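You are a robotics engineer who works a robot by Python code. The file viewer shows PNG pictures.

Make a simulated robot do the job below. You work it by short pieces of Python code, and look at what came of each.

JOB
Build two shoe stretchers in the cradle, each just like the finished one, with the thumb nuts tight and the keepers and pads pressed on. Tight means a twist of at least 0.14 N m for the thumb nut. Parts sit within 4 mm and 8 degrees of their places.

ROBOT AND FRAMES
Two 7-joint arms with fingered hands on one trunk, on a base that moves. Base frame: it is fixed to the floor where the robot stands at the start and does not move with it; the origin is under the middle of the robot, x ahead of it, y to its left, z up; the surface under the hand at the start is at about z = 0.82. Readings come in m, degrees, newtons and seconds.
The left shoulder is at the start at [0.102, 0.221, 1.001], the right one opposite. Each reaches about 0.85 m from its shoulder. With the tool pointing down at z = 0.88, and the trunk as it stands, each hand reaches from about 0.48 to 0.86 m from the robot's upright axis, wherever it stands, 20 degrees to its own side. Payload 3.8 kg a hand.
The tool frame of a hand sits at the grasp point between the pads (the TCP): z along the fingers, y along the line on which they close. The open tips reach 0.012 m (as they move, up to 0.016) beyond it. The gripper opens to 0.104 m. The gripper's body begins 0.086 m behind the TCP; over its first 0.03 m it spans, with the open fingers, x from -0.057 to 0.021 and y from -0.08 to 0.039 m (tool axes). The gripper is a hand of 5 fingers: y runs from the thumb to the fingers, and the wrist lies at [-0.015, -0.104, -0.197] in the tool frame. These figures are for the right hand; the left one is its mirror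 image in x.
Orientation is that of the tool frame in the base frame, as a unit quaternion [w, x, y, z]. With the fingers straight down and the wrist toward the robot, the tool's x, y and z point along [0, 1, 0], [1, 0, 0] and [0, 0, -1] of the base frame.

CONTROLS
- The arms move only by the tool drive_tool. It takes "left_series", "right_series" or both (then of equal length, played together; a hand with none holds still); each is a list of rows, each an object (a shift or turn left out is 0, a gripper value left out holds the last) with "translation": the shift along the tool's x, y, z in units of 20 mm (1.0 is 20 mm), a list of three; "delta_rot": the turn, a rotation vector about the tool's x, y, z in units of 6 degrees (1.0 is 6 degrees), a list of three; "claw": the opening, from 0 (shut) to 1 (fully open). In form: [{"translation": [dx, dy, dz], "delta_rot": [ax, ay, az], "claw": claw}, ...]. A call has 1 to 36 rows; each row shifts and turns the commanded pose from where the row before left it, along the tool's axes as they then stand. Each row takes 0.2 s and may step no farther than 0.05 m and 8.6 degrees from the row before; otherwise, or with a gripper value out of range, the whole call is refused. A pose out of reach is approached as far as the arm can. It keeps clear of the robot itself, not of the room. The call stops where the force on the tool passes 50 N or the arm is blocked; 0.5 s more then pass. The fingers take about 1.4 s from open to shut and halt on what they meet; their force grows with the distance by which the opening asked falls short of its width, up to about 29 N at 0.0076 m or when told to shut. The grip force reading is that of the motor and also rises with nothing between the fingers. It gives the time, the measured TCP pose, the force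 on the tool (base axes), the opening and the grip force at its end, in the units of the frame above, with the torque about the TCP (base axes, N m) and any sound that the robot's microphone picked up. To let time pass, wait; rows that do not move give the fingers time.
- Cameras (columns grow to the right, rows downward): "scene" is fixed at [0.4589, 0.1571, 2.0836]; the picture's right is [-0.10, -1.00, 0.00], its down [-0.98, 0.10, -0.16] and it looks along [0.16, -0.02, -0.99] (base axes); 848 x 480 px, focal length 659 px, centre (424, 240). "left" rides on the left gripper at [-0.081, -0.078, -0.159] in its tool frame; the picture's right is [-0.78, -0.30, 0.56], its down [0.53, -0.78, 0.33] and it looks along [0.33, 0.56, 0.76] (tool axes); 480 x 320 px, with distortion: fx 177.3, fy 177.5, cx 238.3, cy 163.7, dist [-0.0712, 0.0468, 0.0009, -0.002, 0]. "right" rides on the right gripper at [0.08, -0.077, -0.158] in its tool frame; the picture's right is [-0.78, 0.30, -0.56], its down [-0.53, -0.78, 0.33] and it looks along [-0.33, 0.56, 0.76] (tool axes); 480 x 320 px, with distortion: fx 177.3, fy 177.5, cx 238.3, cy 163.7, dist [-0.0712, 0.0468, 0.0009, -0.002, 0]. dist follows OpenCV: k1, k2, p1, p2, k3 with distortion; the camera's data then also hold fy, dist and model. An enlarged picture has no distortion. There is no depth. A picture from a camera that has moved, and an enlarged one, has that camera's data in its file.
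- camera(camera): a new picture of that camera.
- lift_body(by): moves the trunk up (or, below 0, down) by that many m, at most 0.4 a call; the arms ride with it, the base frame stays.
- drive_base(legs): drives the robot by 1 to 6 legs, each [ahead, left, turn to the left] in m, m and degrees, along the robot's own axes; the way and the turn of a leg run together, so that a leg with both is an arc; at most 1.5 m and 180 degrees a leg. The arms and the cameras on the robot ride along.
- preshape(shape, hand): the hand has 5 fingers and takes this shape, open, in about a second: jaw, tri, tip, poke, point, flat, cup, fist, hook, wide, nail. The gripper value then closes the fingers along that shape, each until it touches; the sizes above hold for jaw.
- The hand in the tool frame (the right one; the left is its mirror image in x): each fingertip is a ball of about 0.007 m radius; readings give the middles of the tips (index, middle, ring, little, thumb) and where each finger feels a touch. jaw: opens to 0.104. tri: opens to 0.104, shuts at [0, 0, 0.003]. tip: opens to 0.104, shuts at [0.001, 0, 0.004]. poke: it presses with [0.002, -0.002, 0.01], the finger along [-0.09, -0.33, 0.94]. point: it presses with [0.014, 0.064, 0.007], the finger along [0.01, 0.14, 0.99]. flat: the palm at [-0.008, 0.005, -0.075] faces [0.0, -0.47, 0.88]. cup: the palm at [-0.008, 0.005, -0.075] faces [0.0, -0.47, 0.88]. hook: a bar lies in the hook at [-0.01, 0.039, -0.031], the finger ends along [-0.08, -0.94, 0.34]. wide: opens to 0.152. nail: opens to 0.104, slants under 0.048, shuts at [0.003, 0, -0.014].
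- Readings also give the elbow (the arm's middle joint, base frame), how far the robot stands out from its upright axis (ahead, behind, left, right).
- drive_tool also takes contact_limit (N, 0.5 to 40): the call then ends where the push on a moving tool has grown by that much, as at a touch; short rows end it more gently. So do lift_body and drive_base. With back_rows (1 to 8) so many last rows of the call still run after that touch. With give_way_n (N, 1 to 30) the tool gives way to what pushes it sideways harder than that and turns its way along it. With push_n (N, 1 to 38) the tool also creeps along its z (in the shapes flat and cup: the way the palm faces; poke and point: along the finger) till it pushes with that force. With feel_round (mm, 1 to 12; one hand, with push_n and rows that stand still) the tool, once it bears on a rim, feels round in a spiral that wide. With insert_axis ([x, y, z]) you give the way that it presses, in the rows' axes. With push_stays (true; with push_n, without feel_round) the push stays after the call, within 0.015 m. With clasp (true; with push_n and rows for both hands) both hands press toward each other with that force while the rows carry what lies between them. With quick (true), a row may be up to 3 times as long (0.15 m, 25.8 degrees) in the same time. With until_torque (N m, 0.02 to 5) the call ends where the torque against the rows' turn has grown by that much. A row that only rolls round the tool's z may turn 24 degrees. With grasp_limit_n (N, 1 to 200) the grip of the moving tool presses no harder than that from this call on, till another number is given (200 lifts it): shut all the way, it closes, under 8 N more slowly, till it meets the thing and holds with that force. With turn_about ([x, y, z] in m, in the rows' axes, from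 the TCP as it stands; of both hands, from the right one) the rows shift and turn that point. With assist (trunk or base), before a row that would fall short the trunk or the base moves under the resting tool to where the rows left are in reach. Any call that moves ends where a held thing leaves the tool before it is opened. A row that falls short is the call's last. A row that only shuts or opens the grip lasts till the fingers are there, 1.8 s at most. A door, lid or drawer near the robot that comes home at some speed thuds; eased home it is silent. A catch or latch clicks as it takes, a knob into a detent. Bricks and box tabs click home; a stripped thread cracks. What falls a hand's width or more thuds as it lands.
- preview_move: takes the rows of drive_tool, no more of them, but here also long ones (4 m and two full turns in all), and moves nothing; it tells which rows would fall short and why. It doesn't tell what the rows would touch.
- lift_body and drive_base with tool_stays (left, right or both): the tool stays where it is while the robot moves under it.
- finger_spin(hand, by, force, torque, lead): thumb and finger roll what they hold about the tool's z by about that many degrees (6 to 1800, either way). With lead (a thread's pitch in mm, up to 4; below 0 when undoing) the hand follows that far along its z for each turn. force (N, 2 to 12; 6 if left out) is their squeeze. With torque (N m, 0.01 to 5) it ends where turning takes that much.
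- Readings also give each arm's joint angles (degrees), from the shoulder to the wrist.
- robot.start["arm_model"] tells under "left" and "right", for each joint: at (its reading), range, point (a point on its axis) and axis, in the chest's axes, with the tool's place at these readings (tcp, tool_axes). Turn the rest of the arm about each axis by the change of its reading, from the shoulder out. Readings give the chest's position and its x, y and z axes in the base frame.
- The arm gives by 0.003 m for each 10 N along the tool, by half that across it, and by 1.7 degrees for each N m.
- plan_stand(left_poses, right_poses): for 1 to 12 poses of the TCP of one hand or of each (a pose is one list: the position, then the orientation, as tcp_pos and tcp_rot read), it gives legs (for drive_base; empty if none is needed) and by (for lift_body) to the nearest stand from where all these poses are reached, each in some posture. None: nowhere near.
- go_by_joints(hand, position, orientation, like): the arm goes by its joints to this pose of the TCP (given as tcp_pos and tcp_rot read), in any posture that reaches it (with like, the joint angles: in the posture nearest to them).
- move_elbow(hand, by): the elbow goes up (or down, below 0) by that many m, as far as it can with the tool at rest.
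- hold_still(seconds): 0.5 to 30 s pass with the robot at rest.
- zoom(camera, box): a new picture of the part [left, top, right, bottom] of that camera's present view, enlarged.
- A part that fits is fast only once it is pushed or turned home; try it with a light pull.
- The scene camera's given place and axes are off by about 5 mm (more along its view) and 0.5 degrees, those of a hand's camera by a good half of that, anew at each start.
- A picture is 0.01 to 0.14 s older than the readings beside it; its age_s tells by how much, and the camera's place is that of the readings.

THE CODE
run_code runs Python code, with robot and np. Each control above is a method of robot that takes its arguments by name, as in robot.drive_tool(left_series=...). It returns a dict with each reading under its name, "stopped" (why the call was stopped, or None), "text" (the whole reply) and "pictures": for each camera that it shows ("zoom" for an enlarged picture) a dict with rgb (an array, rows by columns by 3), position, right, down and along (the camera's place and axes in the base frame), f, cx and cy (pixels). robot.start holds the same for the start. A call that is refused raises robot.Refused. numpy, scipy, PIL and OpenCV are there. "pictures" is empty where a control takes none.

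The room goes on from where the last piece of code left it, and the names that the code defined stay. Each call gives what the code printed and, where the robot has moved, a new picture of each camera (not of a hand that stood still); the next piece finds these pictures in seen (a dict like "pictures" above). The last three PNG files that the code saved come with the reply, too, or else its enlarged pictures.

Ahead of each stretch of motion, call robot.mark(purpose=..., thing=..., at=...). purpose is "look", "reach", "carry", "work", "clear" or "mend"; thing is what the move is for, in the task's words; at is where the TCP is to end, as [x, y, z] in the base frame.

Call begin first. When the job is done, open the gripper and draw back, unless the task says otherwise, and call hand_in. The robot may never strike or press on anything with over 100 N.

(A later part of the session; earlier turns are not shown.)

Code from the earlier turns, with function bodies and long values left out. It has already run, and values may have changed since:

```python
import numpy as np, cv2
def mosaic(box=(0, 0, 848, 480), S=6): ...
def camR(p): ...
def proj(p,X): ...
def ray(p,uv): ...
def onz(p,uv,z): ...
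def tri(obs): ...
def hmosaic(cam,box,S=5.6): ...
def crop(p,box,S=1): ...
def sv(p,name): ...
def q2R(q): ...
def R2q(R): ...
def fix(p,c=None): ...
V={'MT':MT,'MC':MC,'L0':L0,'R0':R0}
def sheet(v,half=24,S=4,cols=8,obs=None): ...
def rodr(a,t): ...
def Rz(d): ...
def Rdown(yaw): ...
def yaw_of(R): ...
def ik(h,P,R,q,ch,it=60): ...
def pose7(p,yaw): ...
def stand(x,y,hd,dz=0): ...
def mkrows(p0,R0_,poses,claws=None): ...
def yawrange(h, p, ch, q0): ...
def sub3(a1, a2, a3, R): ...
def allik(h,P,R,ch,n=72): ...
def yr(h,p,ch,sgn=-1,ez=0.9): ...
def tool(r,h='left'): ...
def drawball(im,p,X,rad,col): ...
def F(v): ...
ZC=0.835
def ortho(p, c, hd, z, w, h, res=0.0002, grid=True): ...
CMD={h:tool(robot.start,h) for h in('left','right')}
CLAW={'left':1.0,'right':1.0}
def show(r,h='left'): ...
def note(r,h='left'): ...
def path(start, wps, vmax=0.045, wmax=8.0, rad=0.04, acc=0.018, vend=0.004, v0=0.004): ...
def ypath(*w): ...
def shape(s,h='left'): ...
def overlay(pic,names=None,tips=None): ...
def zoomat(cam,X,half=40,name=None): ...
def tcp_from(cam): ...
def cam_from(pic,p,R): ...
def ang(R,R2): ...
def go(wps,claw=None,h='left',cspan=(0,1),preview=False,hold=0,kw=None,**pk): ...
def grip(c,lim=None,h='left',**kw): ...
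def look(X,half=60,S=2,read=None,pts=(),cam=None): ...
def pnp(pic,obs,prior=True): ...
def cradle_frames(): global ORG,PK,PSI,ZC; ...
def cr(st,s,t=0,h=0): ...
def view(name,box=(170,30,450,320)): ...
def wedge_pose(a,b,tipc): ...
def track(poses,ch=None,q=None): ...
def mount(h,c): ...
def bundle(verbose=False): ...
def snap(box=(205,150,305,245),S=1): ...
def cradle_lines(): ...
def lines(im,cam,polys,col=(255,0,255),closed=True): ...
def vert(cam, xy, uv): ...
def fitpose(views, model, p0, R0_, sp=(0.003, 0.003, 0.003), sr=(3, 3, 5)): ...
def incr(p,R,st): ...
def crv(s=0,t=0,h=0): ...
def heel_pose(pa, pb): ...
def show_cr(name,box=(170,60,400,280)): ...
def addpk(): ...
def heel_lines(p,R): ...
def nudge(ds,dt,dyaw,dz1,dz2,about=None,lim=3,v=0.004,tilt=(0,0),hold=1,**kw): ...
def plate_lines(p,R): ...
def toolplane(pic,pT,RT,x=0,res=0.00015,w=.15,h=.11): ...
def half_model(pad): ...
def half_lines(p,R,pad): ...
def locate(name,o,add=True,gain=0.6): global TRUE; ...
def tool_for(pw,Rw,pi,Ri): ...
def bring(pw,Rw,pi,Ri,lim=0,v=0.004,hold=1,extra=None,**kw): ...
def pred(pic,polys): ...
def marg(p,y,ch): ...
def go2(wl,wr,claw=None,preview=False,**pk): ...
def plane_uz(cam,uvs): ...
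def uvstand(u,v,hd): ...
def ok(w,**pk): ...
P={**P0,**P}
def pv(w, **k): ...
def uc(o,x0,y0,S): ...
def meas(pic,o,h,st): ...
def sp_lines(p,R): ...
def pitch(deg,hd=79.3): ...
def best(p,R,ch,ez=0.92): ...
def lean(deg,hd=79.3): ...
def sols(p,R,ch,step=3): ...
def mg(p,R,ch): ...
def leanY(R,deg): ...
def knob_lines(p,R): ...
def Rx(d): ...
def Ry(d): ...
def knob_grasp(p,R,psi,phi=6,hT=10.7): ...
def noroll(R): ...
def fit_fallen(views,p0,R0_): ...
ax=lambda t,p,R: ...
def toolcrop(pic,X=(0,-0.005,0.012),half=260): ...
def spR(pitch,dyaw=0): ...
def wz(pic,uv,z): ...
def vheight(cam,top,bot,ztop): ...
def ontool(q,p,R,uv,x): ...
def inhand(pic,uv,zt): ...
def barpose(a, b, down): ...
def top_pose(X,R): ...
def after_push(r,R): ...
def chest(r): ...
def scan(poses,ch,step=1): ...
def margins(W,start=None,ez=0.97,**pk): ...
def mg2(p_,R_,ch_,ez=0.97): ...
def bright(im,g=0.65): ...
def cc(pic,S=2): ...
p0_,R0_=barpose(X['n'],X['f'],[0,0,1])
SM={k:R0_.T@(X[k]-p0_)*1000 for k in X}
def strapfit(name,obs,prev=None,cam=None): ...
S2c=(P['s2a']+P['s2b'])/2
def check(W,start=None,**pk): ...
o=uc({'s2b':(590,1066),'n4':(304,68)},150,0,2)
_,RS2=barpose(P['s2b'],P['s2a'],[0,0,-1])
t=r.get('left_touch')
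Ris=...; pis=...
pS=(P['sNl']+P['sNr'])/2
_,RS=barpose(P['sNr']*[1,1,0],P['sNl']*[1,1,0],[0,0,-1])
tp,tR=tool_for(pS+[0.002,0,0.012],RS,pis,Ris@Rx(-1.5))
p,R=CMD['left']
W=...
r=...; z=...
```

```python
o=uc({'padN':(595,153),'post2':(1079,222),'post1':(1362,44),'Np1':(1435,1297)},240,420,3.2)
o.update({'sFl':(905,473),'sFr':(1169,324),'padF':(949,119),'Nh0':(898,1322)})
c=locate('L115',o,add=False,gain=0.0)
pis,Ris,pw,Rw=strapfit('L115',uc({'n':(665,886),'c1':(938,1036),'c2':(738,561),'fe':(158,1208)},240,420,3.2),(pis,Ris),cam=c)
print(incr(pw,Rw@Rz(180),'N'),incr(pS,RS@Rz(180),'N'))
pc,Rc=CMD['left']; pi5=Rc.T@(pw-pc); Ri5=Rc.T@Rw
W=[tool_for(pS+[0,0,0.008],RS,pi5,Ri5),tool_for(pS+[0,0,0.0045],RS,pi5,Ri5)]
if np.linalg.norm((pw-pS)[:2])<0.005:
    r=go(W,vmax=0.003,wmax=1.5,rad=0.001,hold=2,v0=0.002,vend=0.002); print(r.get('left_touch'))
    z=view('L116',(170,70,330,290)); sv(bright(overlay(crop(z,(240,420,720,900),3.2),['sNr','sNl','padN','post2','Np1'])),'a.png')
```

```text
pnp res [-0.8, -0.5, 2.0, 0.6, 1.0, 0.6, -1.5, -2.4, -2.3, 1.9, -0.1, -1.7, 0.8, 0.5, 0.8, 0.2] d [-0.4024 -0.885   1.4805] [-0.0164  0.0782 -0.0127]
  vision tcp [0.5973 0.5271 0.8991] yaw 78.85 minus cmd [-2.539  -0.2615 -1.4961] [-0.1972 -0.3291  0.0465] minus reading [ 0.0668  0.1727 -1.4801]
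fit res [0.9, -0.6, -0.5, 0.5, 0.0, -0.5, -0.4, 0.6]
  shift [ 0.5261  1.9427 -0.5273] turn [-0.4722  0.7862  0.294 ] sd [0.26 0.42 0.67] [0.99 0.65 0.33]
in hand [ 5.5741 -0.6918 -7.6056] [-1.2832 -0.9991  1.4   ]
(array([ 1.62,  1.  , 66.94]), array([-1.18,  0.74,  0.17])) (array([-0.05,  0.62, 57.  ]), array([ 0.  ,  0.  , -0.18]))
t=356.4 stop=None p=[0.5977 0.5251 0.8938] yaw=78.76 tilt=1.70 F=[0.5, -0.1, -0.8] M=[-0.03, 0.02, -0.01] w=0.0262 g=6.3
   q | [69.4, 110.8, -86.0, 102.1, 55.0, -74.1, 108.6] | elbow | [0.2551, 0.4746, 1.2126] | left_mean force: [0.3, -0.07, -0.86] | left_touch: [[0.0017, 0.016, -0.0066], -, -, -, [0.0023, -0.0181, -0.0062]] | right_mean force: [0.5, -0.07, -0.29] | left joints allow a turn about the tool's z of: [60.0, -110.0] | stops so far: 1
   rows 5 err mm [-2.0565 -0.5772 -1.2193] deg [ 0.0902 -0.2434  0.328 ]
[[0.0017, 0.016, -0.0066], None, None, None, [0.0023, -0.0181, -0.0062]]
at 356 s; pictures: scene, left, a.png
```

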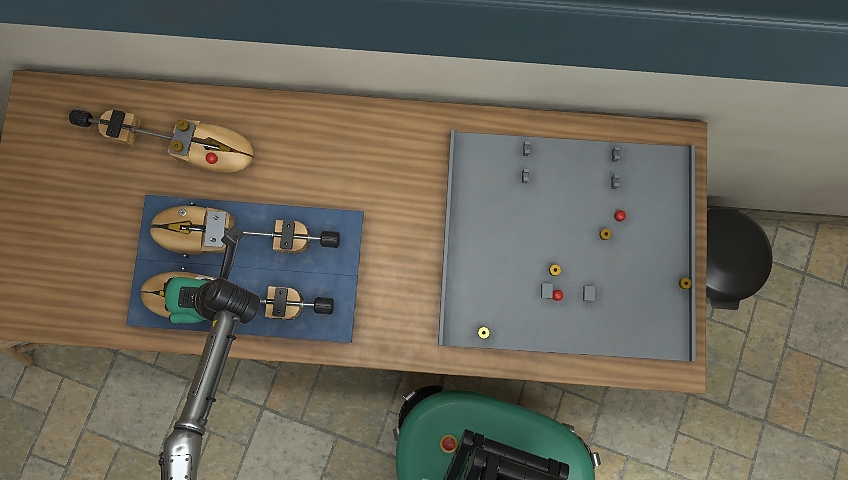

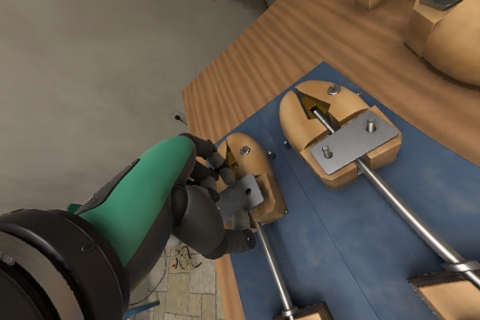

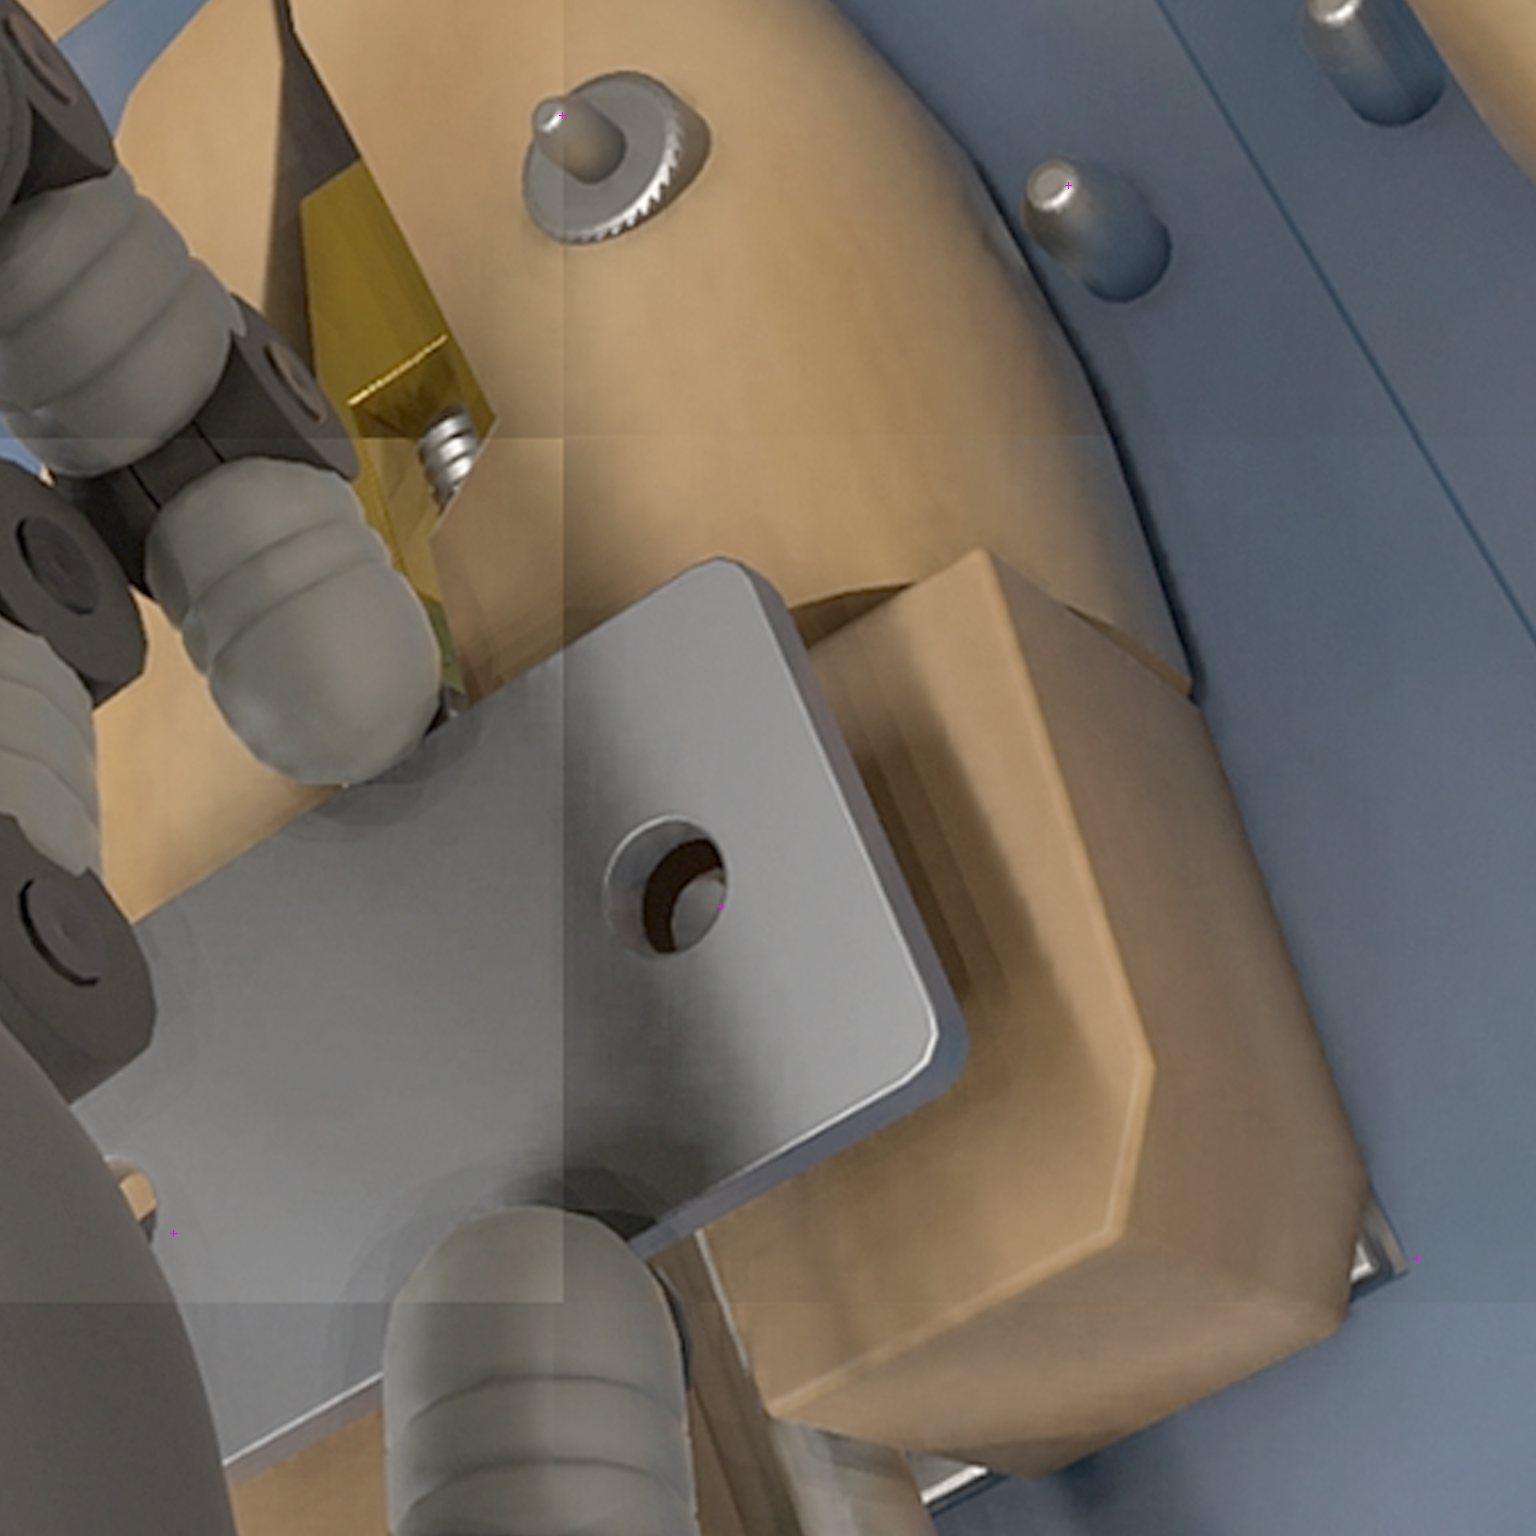

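```python
p,R=CMD['left']
r=go([(p-[0,0,0.0145],R)],kw={'contact_limit':3},vmax=0.003,hold=1,v0=0.002,vend=0.002); print(r.get('left_touch'))
if r['stopped']: CMD['left']=(np.r_[p[:2],tool(r)[0][2]+0.0012],R)
if tool(r)[0][2]<0.8835:
    robot.mark(purpose='clear',thing='strap',at=(p+[0,0,0.04]).tolist())
    r=grip(0.385)
z=view('L117',(170,70,330,290)); sv(bright(crop(z,(240,420,720,900),3.2)['rgb']),'a.png')
ch=chest(r)
def mg3(p_,R_,ch_):
    Q,E,m=allik('left',np.array(p_,float),R_,ch_,180); k=(Q[:,5]<0)&(E[:,2]>1.02)&(Q[:,0]>np.radians(20))&(Q[:,2]<np.radians(-10))
    return int(m[k].max()) if k.any() else -1
ys=list(range(-120,141,20)); print(ys)
for k in ['n1','n2','n3','n4','pd1','pd2']: print(k,[mg3(np.r_[P[k][:2],0.842],Rdown(y),ch) for y in ys])
for k in ['sFr','sFl','sNr','sNl','padF','padN']: print(k,[mg3(P[k]+[0,0,0.008],Rdown(y),ch) for y in ys])
```

```text
t=357.8 stop=None p=[0.5982 0.5262 0.8808] yaw=78.88 tilt=1.87 F=[0.4, -0.2, -1.1] M=[0.03, 0.0, -0.01] w=0.0262 g=6.3
   q | [68.6, 109.7, -87.5, 101.1, 54.3, -72.4, 110.0] | elbow | [0.2639, 0.4731, 1.2108] | left_touch: [[0.0018, 0.0165, -0.0069], -, -, -, [0.0017, -0.0176, -0.0069]] | left joints allow a turn about the tool's z of: [60.0, -110.0] | stops so far: 1
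   rows 6 err mm [-1.5565  0.5228  0.2807] deg [ 0.1916 -0.37    0.4421]
[[0.0018, 0.0165, -0.0069], None, None, None, [0.0017, -0.0176, -0.0069]]
t=359.1 stop=None p=[0.5978 0.5253 0.8792] yaw=78.88 tilt=1.78 F=[0.6, 0.3, -1.2] M=[-0.04, 0.02, 0.02] w=0.0406 g=0.1
   q | [68.6, 109.6, -87.5, 101.2, 54.3, -72.5, 110.2] | elbow | [0.2639, 0.4731, 1.2108] | left_mean force: [0.0, 0.01, -0.15] | right_mean force: [0.01, -0.02, 0.08] | left joints allow a turn about the tool's z of: [60.0, -110.0] | stops so far: 1
   tips [[-0.0008, 0.0264, -0.0144], [0.009, -0.0041, -0.0476], [-0.0008, -0.0284, -0.0156]]
[-120, -100, -80, -60, -40, -20, 0, 20, 40, 60, 80, 100, 120, 140]
n1 [26, 19, 12, 5, 1, 0, 2, 7, 13, 3, -1, 9, 19, 24]
n2 [52, 53, 44, 38, 34, 34, 35, 29, 25, 19, 11, 4, -1, 8]
n3 [25, 42, 48, 49, 47, 43, 36, 27, 16, -1, -1, -1, -1, -1]
n4 [-1, 21, 26, 25, 21, 14, 4, -1, -1, -1, -1, -1, -1, -1]
pd1 [52, 42, 34, 28, 26, 27, 31, 26, 22, 12, 5, -1, 8, 18]
pd2 [-1, -1, 35, 39, 38, 33, 25, 12, -1, -1, -1, -1, -1, -1]
sFr [-1, -1, -1, -1, 31, 38, 49, 49, 51, 46, 35, 28, 23, -1]
sFl [-1, -1, -1, 17, 28, 43, 41, 40, 43, 48, 34, 25, 19, 16]
sNr [-1, -1, 23, 33, 35, 30, 26, 25, 28, 33, 38, 34, 18, 9]
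sNl [6, 15, 26, 34, 28, 23, 19, 18, 20, 25, 31, 35, 28, 15]
padF [-1, -1, -1, -1, -1, -1, 40, 52, 56, 54, 43, -1, -1, -1]
padN [-1, -1, -1, -1, 23, 37, 34, 32, 33, 36, 42, 38, 22, 18]
at 359 s; pictures: scene, left, a.png
```

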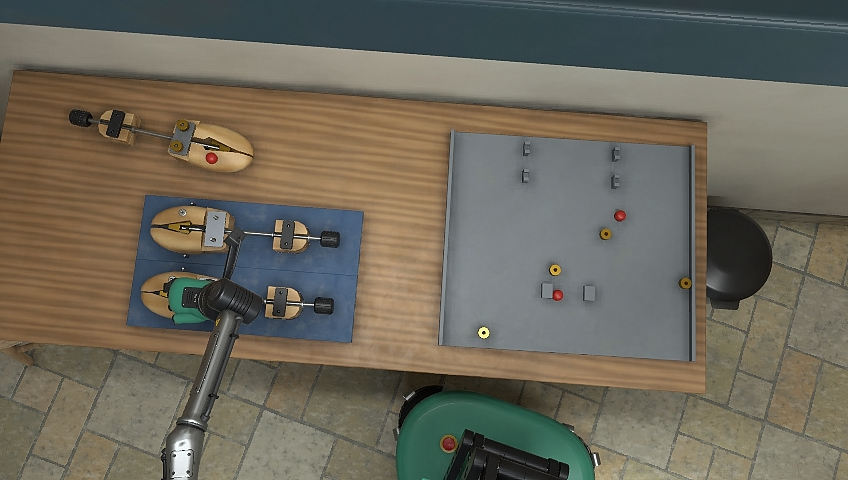

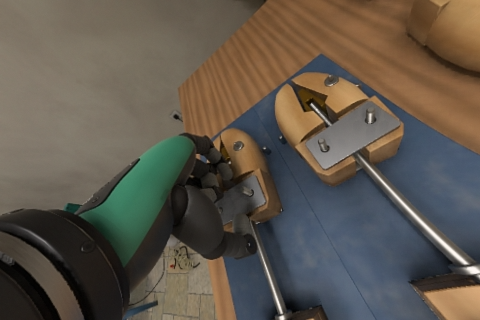

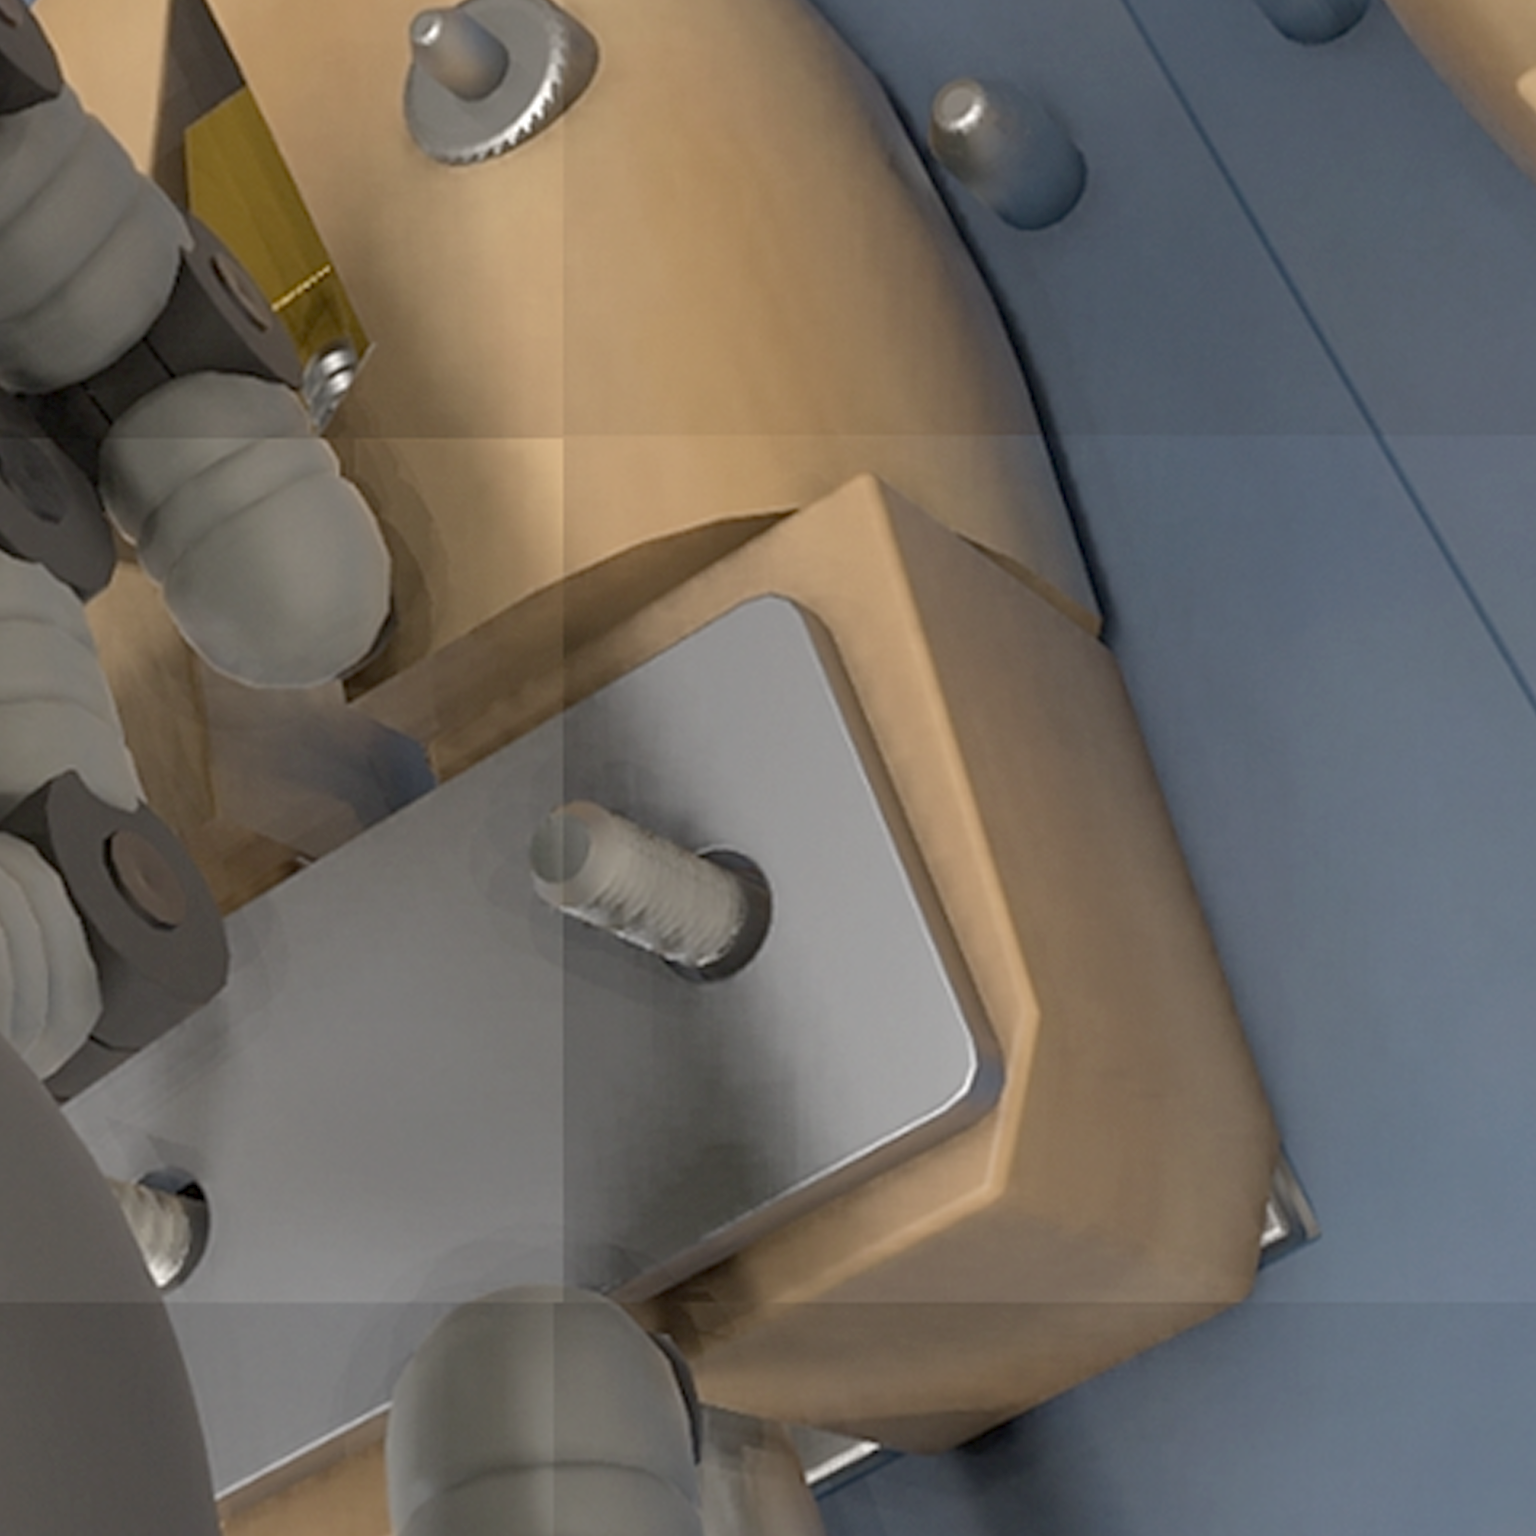

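```python
p,R=CMD['left']; up=p+crv(-12,0,0)*0+[0,0,0.045]
robot.mark(purpose='clear',thing='strap',at=up.tolist())
r=go([(up,R)],vmax=0.025,acc=0.01)
Rk=Rdown(15); tgt=np.r_[P['n2'][:2],0]-Rk@np.array([-0.001,-0.001,0])
robot.mark(purpose='reach',thing='thumb nut',at=[tgt[0],tgt[1],0.8425])
r=shape('tip')
W=[(np.array([0.62,0.25,0.935]),Rdown(55)),(tgt+[0.005,0.04,0.91],Rk),(tgt+[-0.002,0,0.868],Rk)]
if check(W)>10 and ok(W):
    r=go(W,claw=0.31,cspan=(0.1,0.8),hold=2); print(r['left_fingertips'])
    z=view('L118',(170,100,380,290)); sv(overlay(z,tips=r),'a.png')
```

```text
t=360.3 stop=None p=[0.5972 0.525  0.9252] yaw=78.88 tilt=1.78 F=[0.5, 0.0, 0.8] M=[-0.03, 0.02, 0.0] w=0.0401 g=0.0
   q | [69.8, 112.8, -81.9, 103.4, 56.8, -77.4, 105.4] | elbow | [0.2489, 0.4783, 1.2189] | left joints allow a turn about the tool's z of: [60.0, -110.0] | stops so far: 1
   rows 4 err mm [-2.5565 -0.6772 -0.3193] deg [ 0.2032 -0.256   0.4431]
t=361.2 stop=None p=[0.5974 0.5253 0.9257] yaw=78.88 tilt=1.78 F=[0.3, -0.1, -0.2] M=[0.01, -0.03, -0.05] w=0.0998 g=0.0
   q | [69.8, 112.8, -81.8, 103.4, 56.8, -77.4, 105.4] | elbow | [0.2489, 0.4783, 1.2189] | stops so far: 1
[[-0.0003, 0.0553, 0.0026], [0.009, -0.0041, -0.0476], [0.0254, -0.0072, -0.0556], [0.0366, -0.0093, -0.0621], [-0.0005, -0.0591, 0.0018]]
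margins [35, 35, 30, 27, 24, 22, -1, 18, 18, 19, 20, 23, 26, 28, 29, 30, 30] lowest elbow 0.899
at 361 s; pictures: scene, left
```

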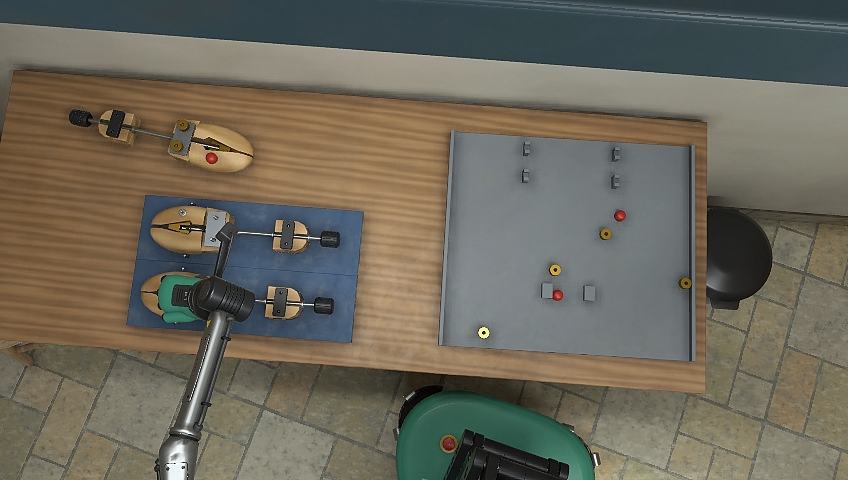

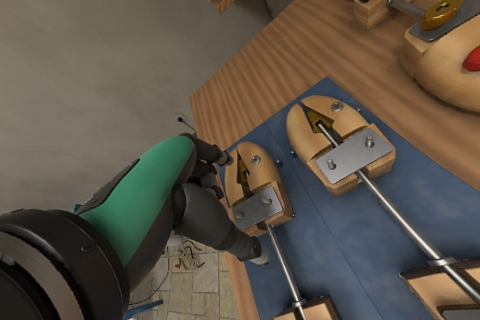

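```python
def check(W,start=None,**pk):
    ms=[];lo=[]
    for p_,R_ in path(start or CMD['left'],W,**pk):
        Q,E,m=allik('left',p_,R_,ch,180); k=(Q[:,5]<0)&(E[:,2]>1.05)&(E[:,2]<1.27)
        ms.append(int(m[k].max()) if k.any() else -1); lo.append(E[:,2].min() if len(E) else 9)
    print('margins',ms,'lowest elbow %.3f'%min(lo)); return min(ms)
if check(W)>10 and ok(W):
    r=go(W,claw=0.31,cspan=(0.1,0.8),hold=2); print(r['left_fingertips'])
    z=view('L118',(170,100,380,290)); sv(overlay(z,tips=r),'a.png')
```

```text
margins [35, 35, 30, 27, 24, 22, 21, 20, 19, 19, 20, 23, 26, 28, 29, 30, 30] lowest elbow 0.899
17 rows: every row is in reach
t=365.2 stop=None p=[ 0.5738 -0.1199  0.8659] yaw=15.53 tilt=0.00 F=[0.2, 0.4, 1.0] M=[-0.01, 0.02, 0.0] w=0.0349 g=0.1
   q | [74.9, 30.2, -84.4, 102.3, 35.9, -101.8, 108.4] | elbow | [0.4739, 0.1947, 1.085] | left_mean force: [-0.53, -0.05, -0.63] | right_mean force: [-0.1, 0.46, 0.06] | left joints allow a turn about the tool's z of: [250.0, -80.0] | stops so far: 1
   rows 19 err mm [ 0.8772 -0.4102 -2.1   ] deg [0.     0.     0.5267]
[[-0.0004, 0.0225, 0.0031], [0.009, -0.0046, -0.0469], [0.0251, -0.0076, -0.0548], [0.0371, -0.0085, -0.0611], [-0.0004, -0.0242, 0.0029]]
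at 365 s; pictures: scene, left, a.png
```

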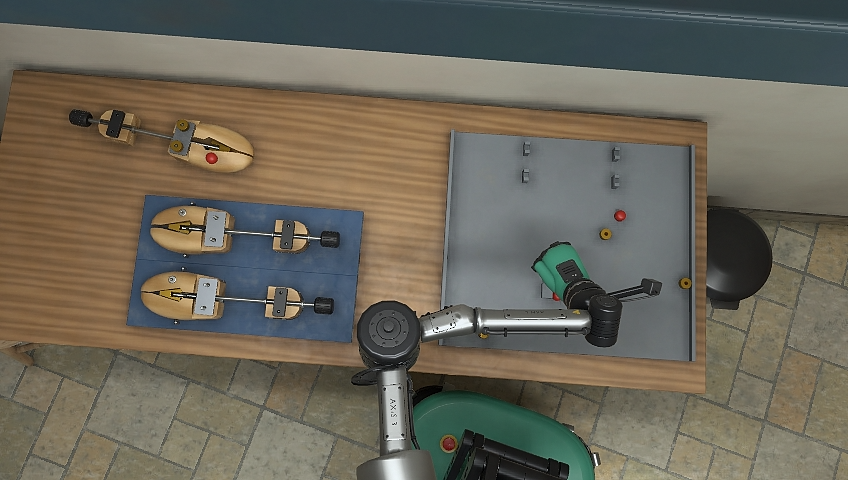

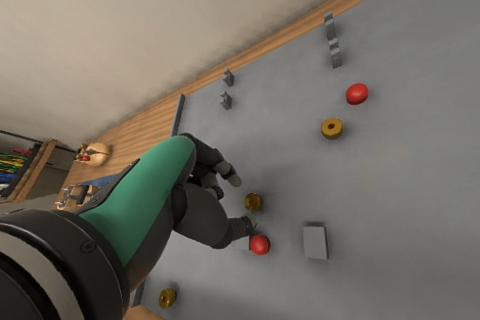

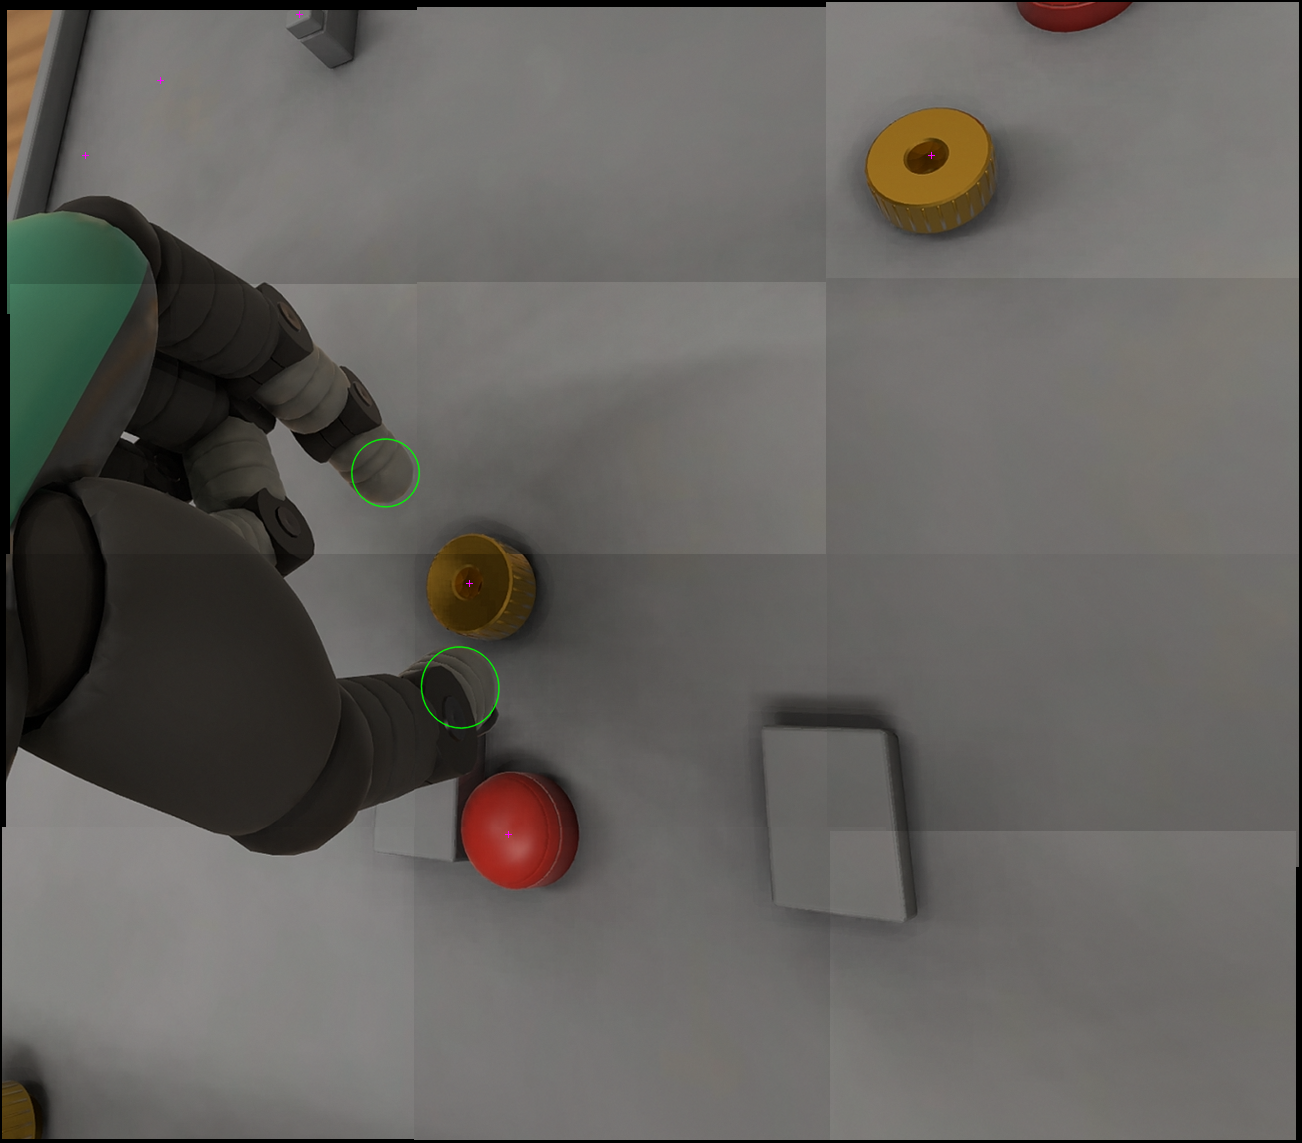

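```python
for k in ['s1a','s1b','s2a','s2b','s2c1','s2c2']: P.pop(k,None)
c=locate('L118',{'n2':(468,583),'n3':(926,156)},add=False,gain=0.9)
tgt=np.r_[P['n2'][:2],0]-Rk@np.array([-0.0006,-0.001,0])
r=go([(tgt+[0,0,0.855],Rk),(tgt+[0,0,0.8425],Rk)],vmax=0.008,acc=0.006,hold=2,rad=0.004); print(r['left_fingertips'],r.get('left_touch'))
z=view('L119',(170,100,380,290)); sv(overlay(z,tips=r),'a.png')
```

```text
pnp res [-0.4, -0.2, 0.4, 0.1] d [ 0.2556 -0.0185 -0.9638] [0.0163 0.0167 0.0538]
  vision tcp [ 0.5727 -0.1205  0.868 ] yaw 15.33 minus cmd [-0.2547 -0.9775  0.0253] [ 0.0947 -0.0685  0.3275] minus reading [-1.1318 -0.5673  2.1253]
t=366.5 stop=None p=[ 0.575  -0.1207  0.8422] yaw=14.95 tilt=0.11 F=[-1.1, 0.5, -0.2] M=[0.01, -0.02, 0.01] w=0.035 g=0.0
   q | [72.6, 30.1, -85.7, 100.4, 33.5, -98.8, 108.6] | elbow | [0.4728, 0.1964, 1.072] | left_mean force: [0.32, -0.07, -0.25] | right_mean force: [0.56, -0.01, 0.07] | left joints allow a turn about the tool's z of: [250.0, -80.0] | stops so far: 1
   rows 6 err mm [-0.0263 -0.8239 -0.3   ] deg [-0.0698 -0.0909 -0.0463]
[[-0.0004, 0.0225, 0.0031], [0.009, -0.0046, -0.0469], [0.0251, -0.0076, -0.0548], [0.0371, -0.0085, -0.0611], [-0.0002, -0.0247, 0.0033]] None
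at 367 s; pictures: scene, left, a.png
```

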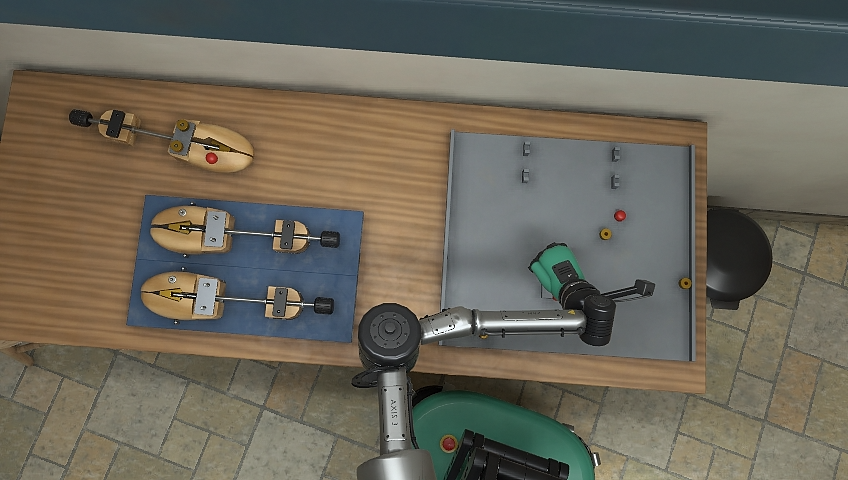

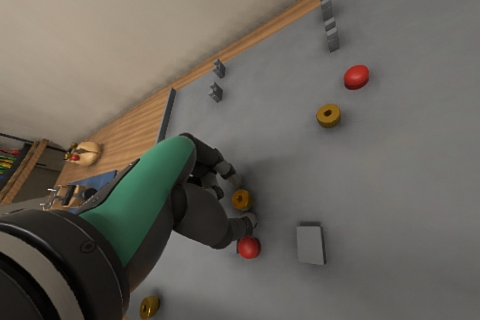

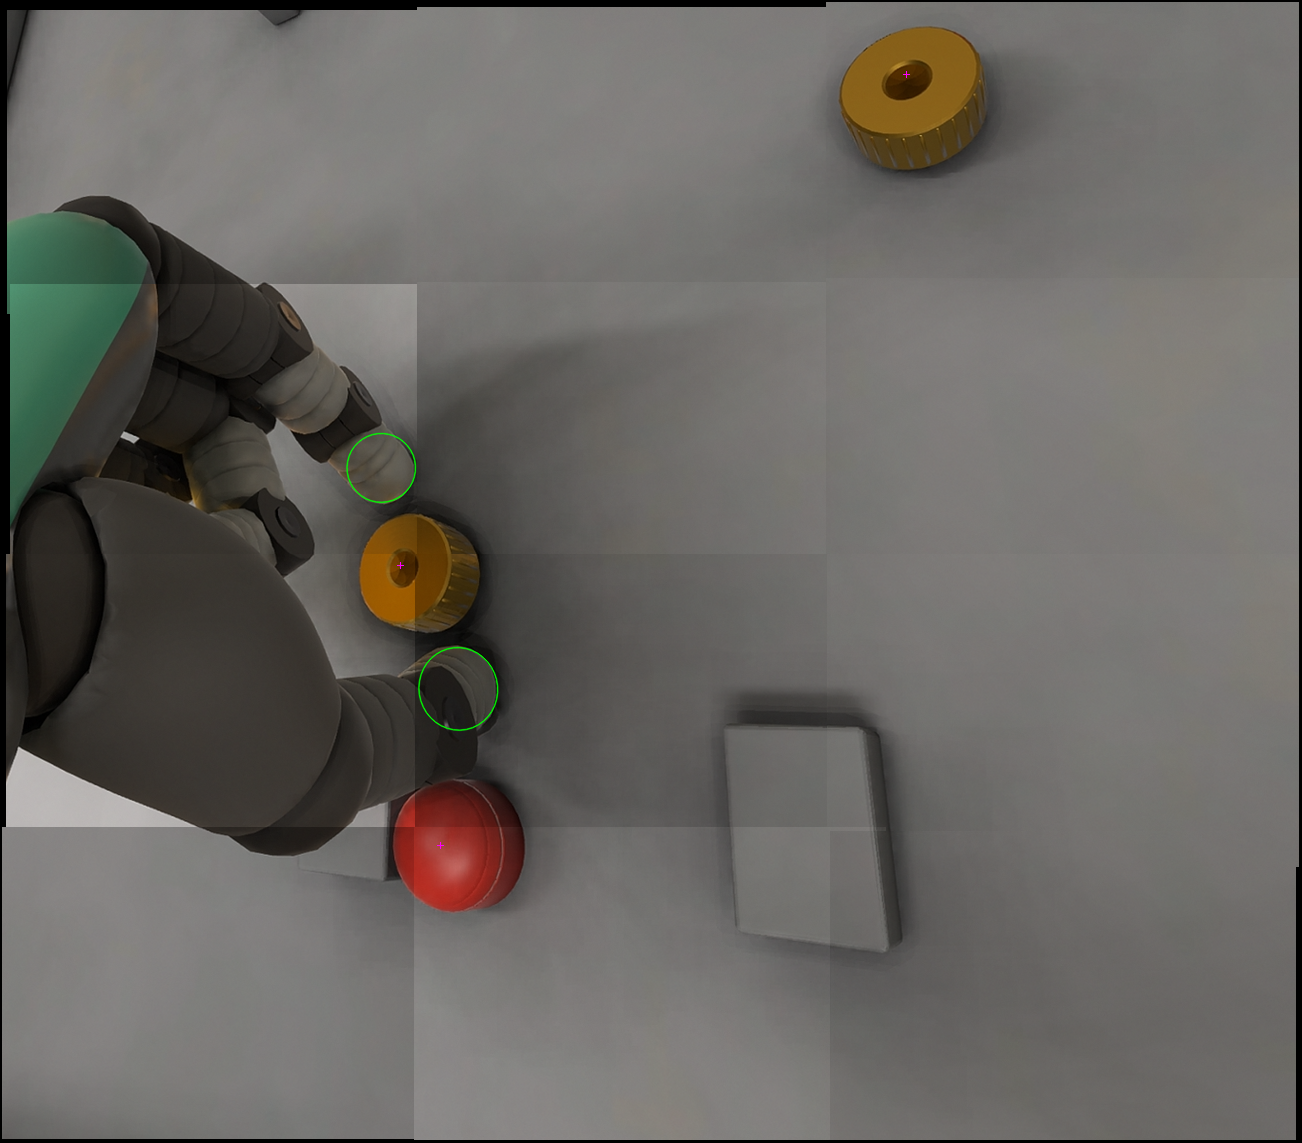

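```python
c=locate('L119',{'n2':(403,568),'n3':(907,79)},add=False,gain=0.0)
print('nut top in hand',TRUE[1].T@(P['n2']-TRUE[0])*1000)
r=robot.drive_tool(left_series=[{'claw':0.0},{},{}],grasp_limit_n=8); CLAW['left']=0.0; note(r); print(r['left_fingertips'],r.get('left_touch'))
z=view('L120',(190,130,270,270)); sv(bright(crop(z,(100,200,450,620),3.5)['rgb']),'a.png')
```

```text
pnp res [-0.2, -0.0, 0.1, -0.0] d [-0.4709 -0.5484 -0.5831] [ 0.0203 -0.0092  0.0148]
  vision tcp [ 0.5748 -0.1194  0.8414] yaw 14.74 minus cmd [-0.2687  0.5034 -1.1271] [ 0.0735 -0.061  -0.2605] minus reading [-0.2424  1.3273 -0.8271]
nut top in hand [-1.1572 -0.8619 -2.6294]
t=368.6 stop=None p=[ 0.575  -0.1206  0.8422] yaw=14.95 tilt=0.11 F=[-0.1, -0.9, -0.4] M=[0.02, 0.01, -0.04] w=0.0198 g=7.8
   q | [72.6, 30.1, -85.7, 100.4, 33.5, -98.8, 108.6] | elbow | [0.4728, 0.1964, 1.072] | left_mean force: [-0.04, 0.21, 0.0] | left_touch: [[-0.0007, 0.01, 0.0031], -, -, -, [0.0008, -0.01, 0.0025]] | right_mean force: [-0.05, 0.04, -0.08] | left joints allow a turn about the tool's z of: [250.0, -80.0] | stops so far: 1
[[0.0009, 0.0146, 0.0035], [0.0074, -0.0041, -0.0565], [0.0247, -0.0065, -0.0635], [0.0354, -0.0074, -0.0697], [-0.0005, -0.0161, 0.0019]] [[-0.0007, 0.01, 0.0031], None, None, None, [0.0008, -0.01, 0.0025]]
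at 369 s; pictures: scene, left, a.png
```

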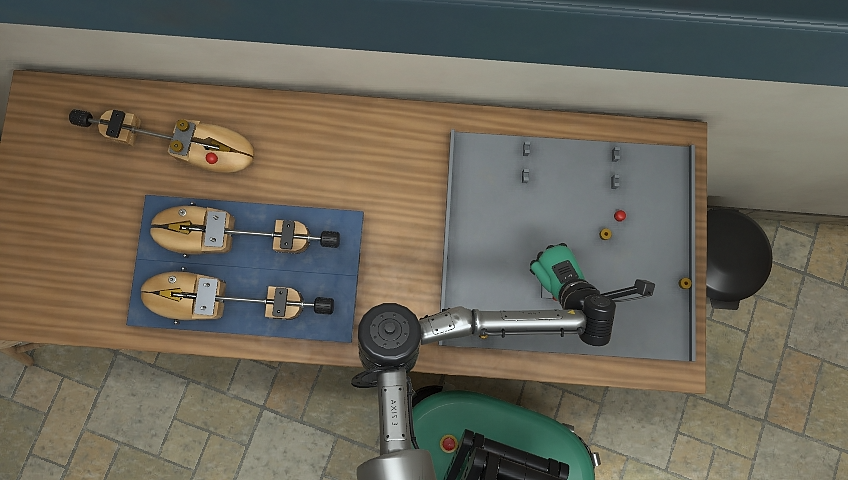

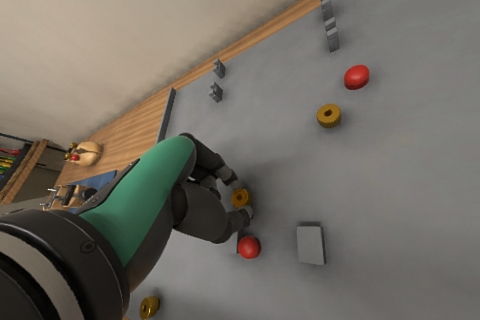

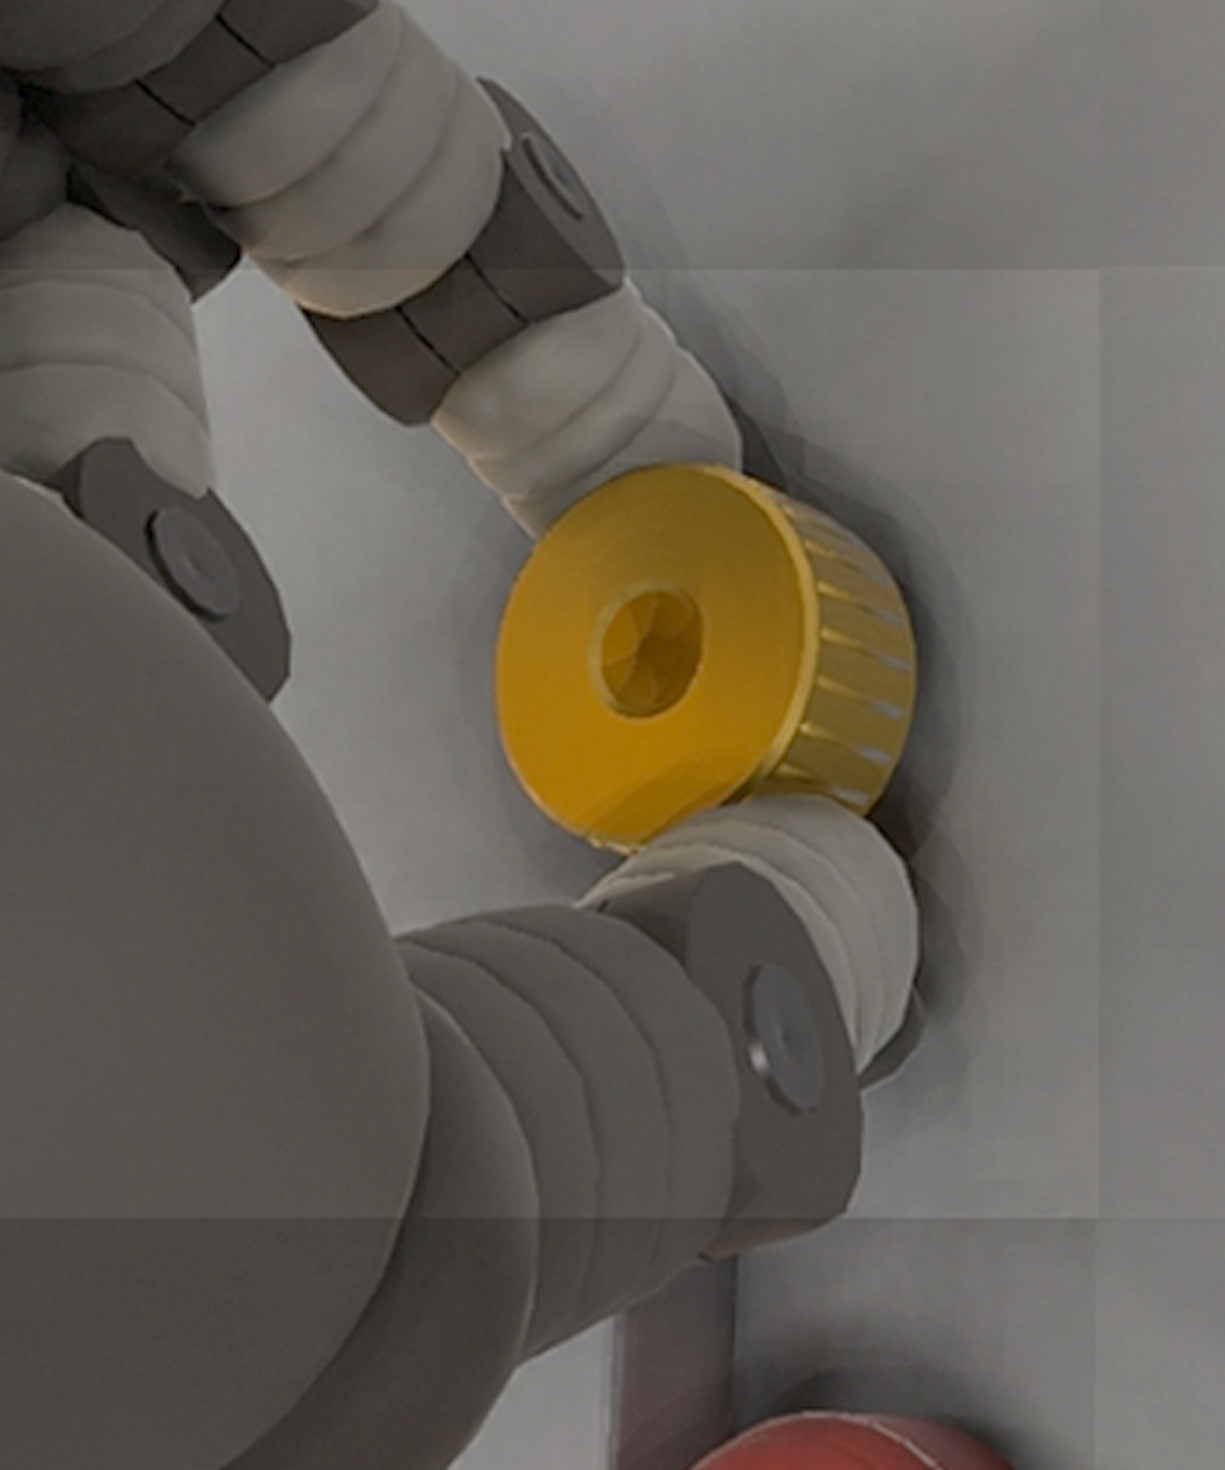

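```python
pin=inhand(V['L120'],uc({'c':(650,650)},100,200,3.5)['c'],-0.0024); print(pin*1000)
p,R=CMD['left']; Rn=Rdown(50)
def nut_tool(X,hb,Rn,pin): return np.r_[X[:2],ZC+(hb+16)/1000]-Rn@pin
tp=nut_tool(P['sFr'],65,Rn,pin)+[0.002,0,0.001]
W=[(p+[0.003,0.004,0.04],R),(np.array([0.68,0.2,0.915]),Rdown(35)),(tp+crv(-50,0,6),Rn),(tp,Rn)]
if check(W,vmax=0.04,acc=0.012)>10 and ok(W,vmax=0.04,acc=0.012):
    robot.mark(purpose='carry',thing='thumb nut',at=(tp-[0,0,0.015]).tolist())
    r=go(W,vmax=0.04,acc=0.012,rad=0.025,hold=2); print(r['left_fingertips'],r.get('left_touch'))
    z=view('L121',(170,70,380,290)); sv(overlay(z),'a.png')
```

```text
[-0.5027 -0.3738 -2.4   ]
margins [30, 30, 29, 29, 29, 29, 28, 28, 28, 29, 31, 33, 36, 39, 43, 47, 49, 51, 52, 53] lowest elbow 0.903
20 rows: every row is in reach
t=373.2 stop=None p=[0.7392 0.4996 0.9171] yaw=49.65 tilt=0.26 F=[-0.2, -0.5, 0.1] M=[-0.01, 0.0, 0.0] w=0.0198 g=8.3
   q | [65.0, 93.1, -71.3, 77.2, 58.5, -61.9, 71.4] | elbow | [0.3334, 0.4517, 1.1804] | left_mean force: [0.14, 0.38, 0.02] | left_touch: [[-0.0011, 0.0102, 0.003], -, -, -, [0.0002, -0.0099, 0.0013]] | right_mean force: [-0.13, -0.15, 0.0] | left joints allow a turn about the tool's z of: [90.0, -70.0] | stops so far: 1
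   rows 22 err mm [ 2.4703  0.6882 -2.0302] deg [ 0.1761 -0.186  -0.3479]
[[0.0009, 0.0146, 0.0035], [0.0075, -0.0029, -0.0579], [0.0243, -0.0039, -0.066], [0.0369, -0.0057, -0.0711], [-0.0005, -0.0161, 0.0019]] [[-0.0011, 0.0102, 0.003], None, None, None, [0.0002, -0.0099, 0.0013]]
at 373 s; pictures: scene, left, a.png
```

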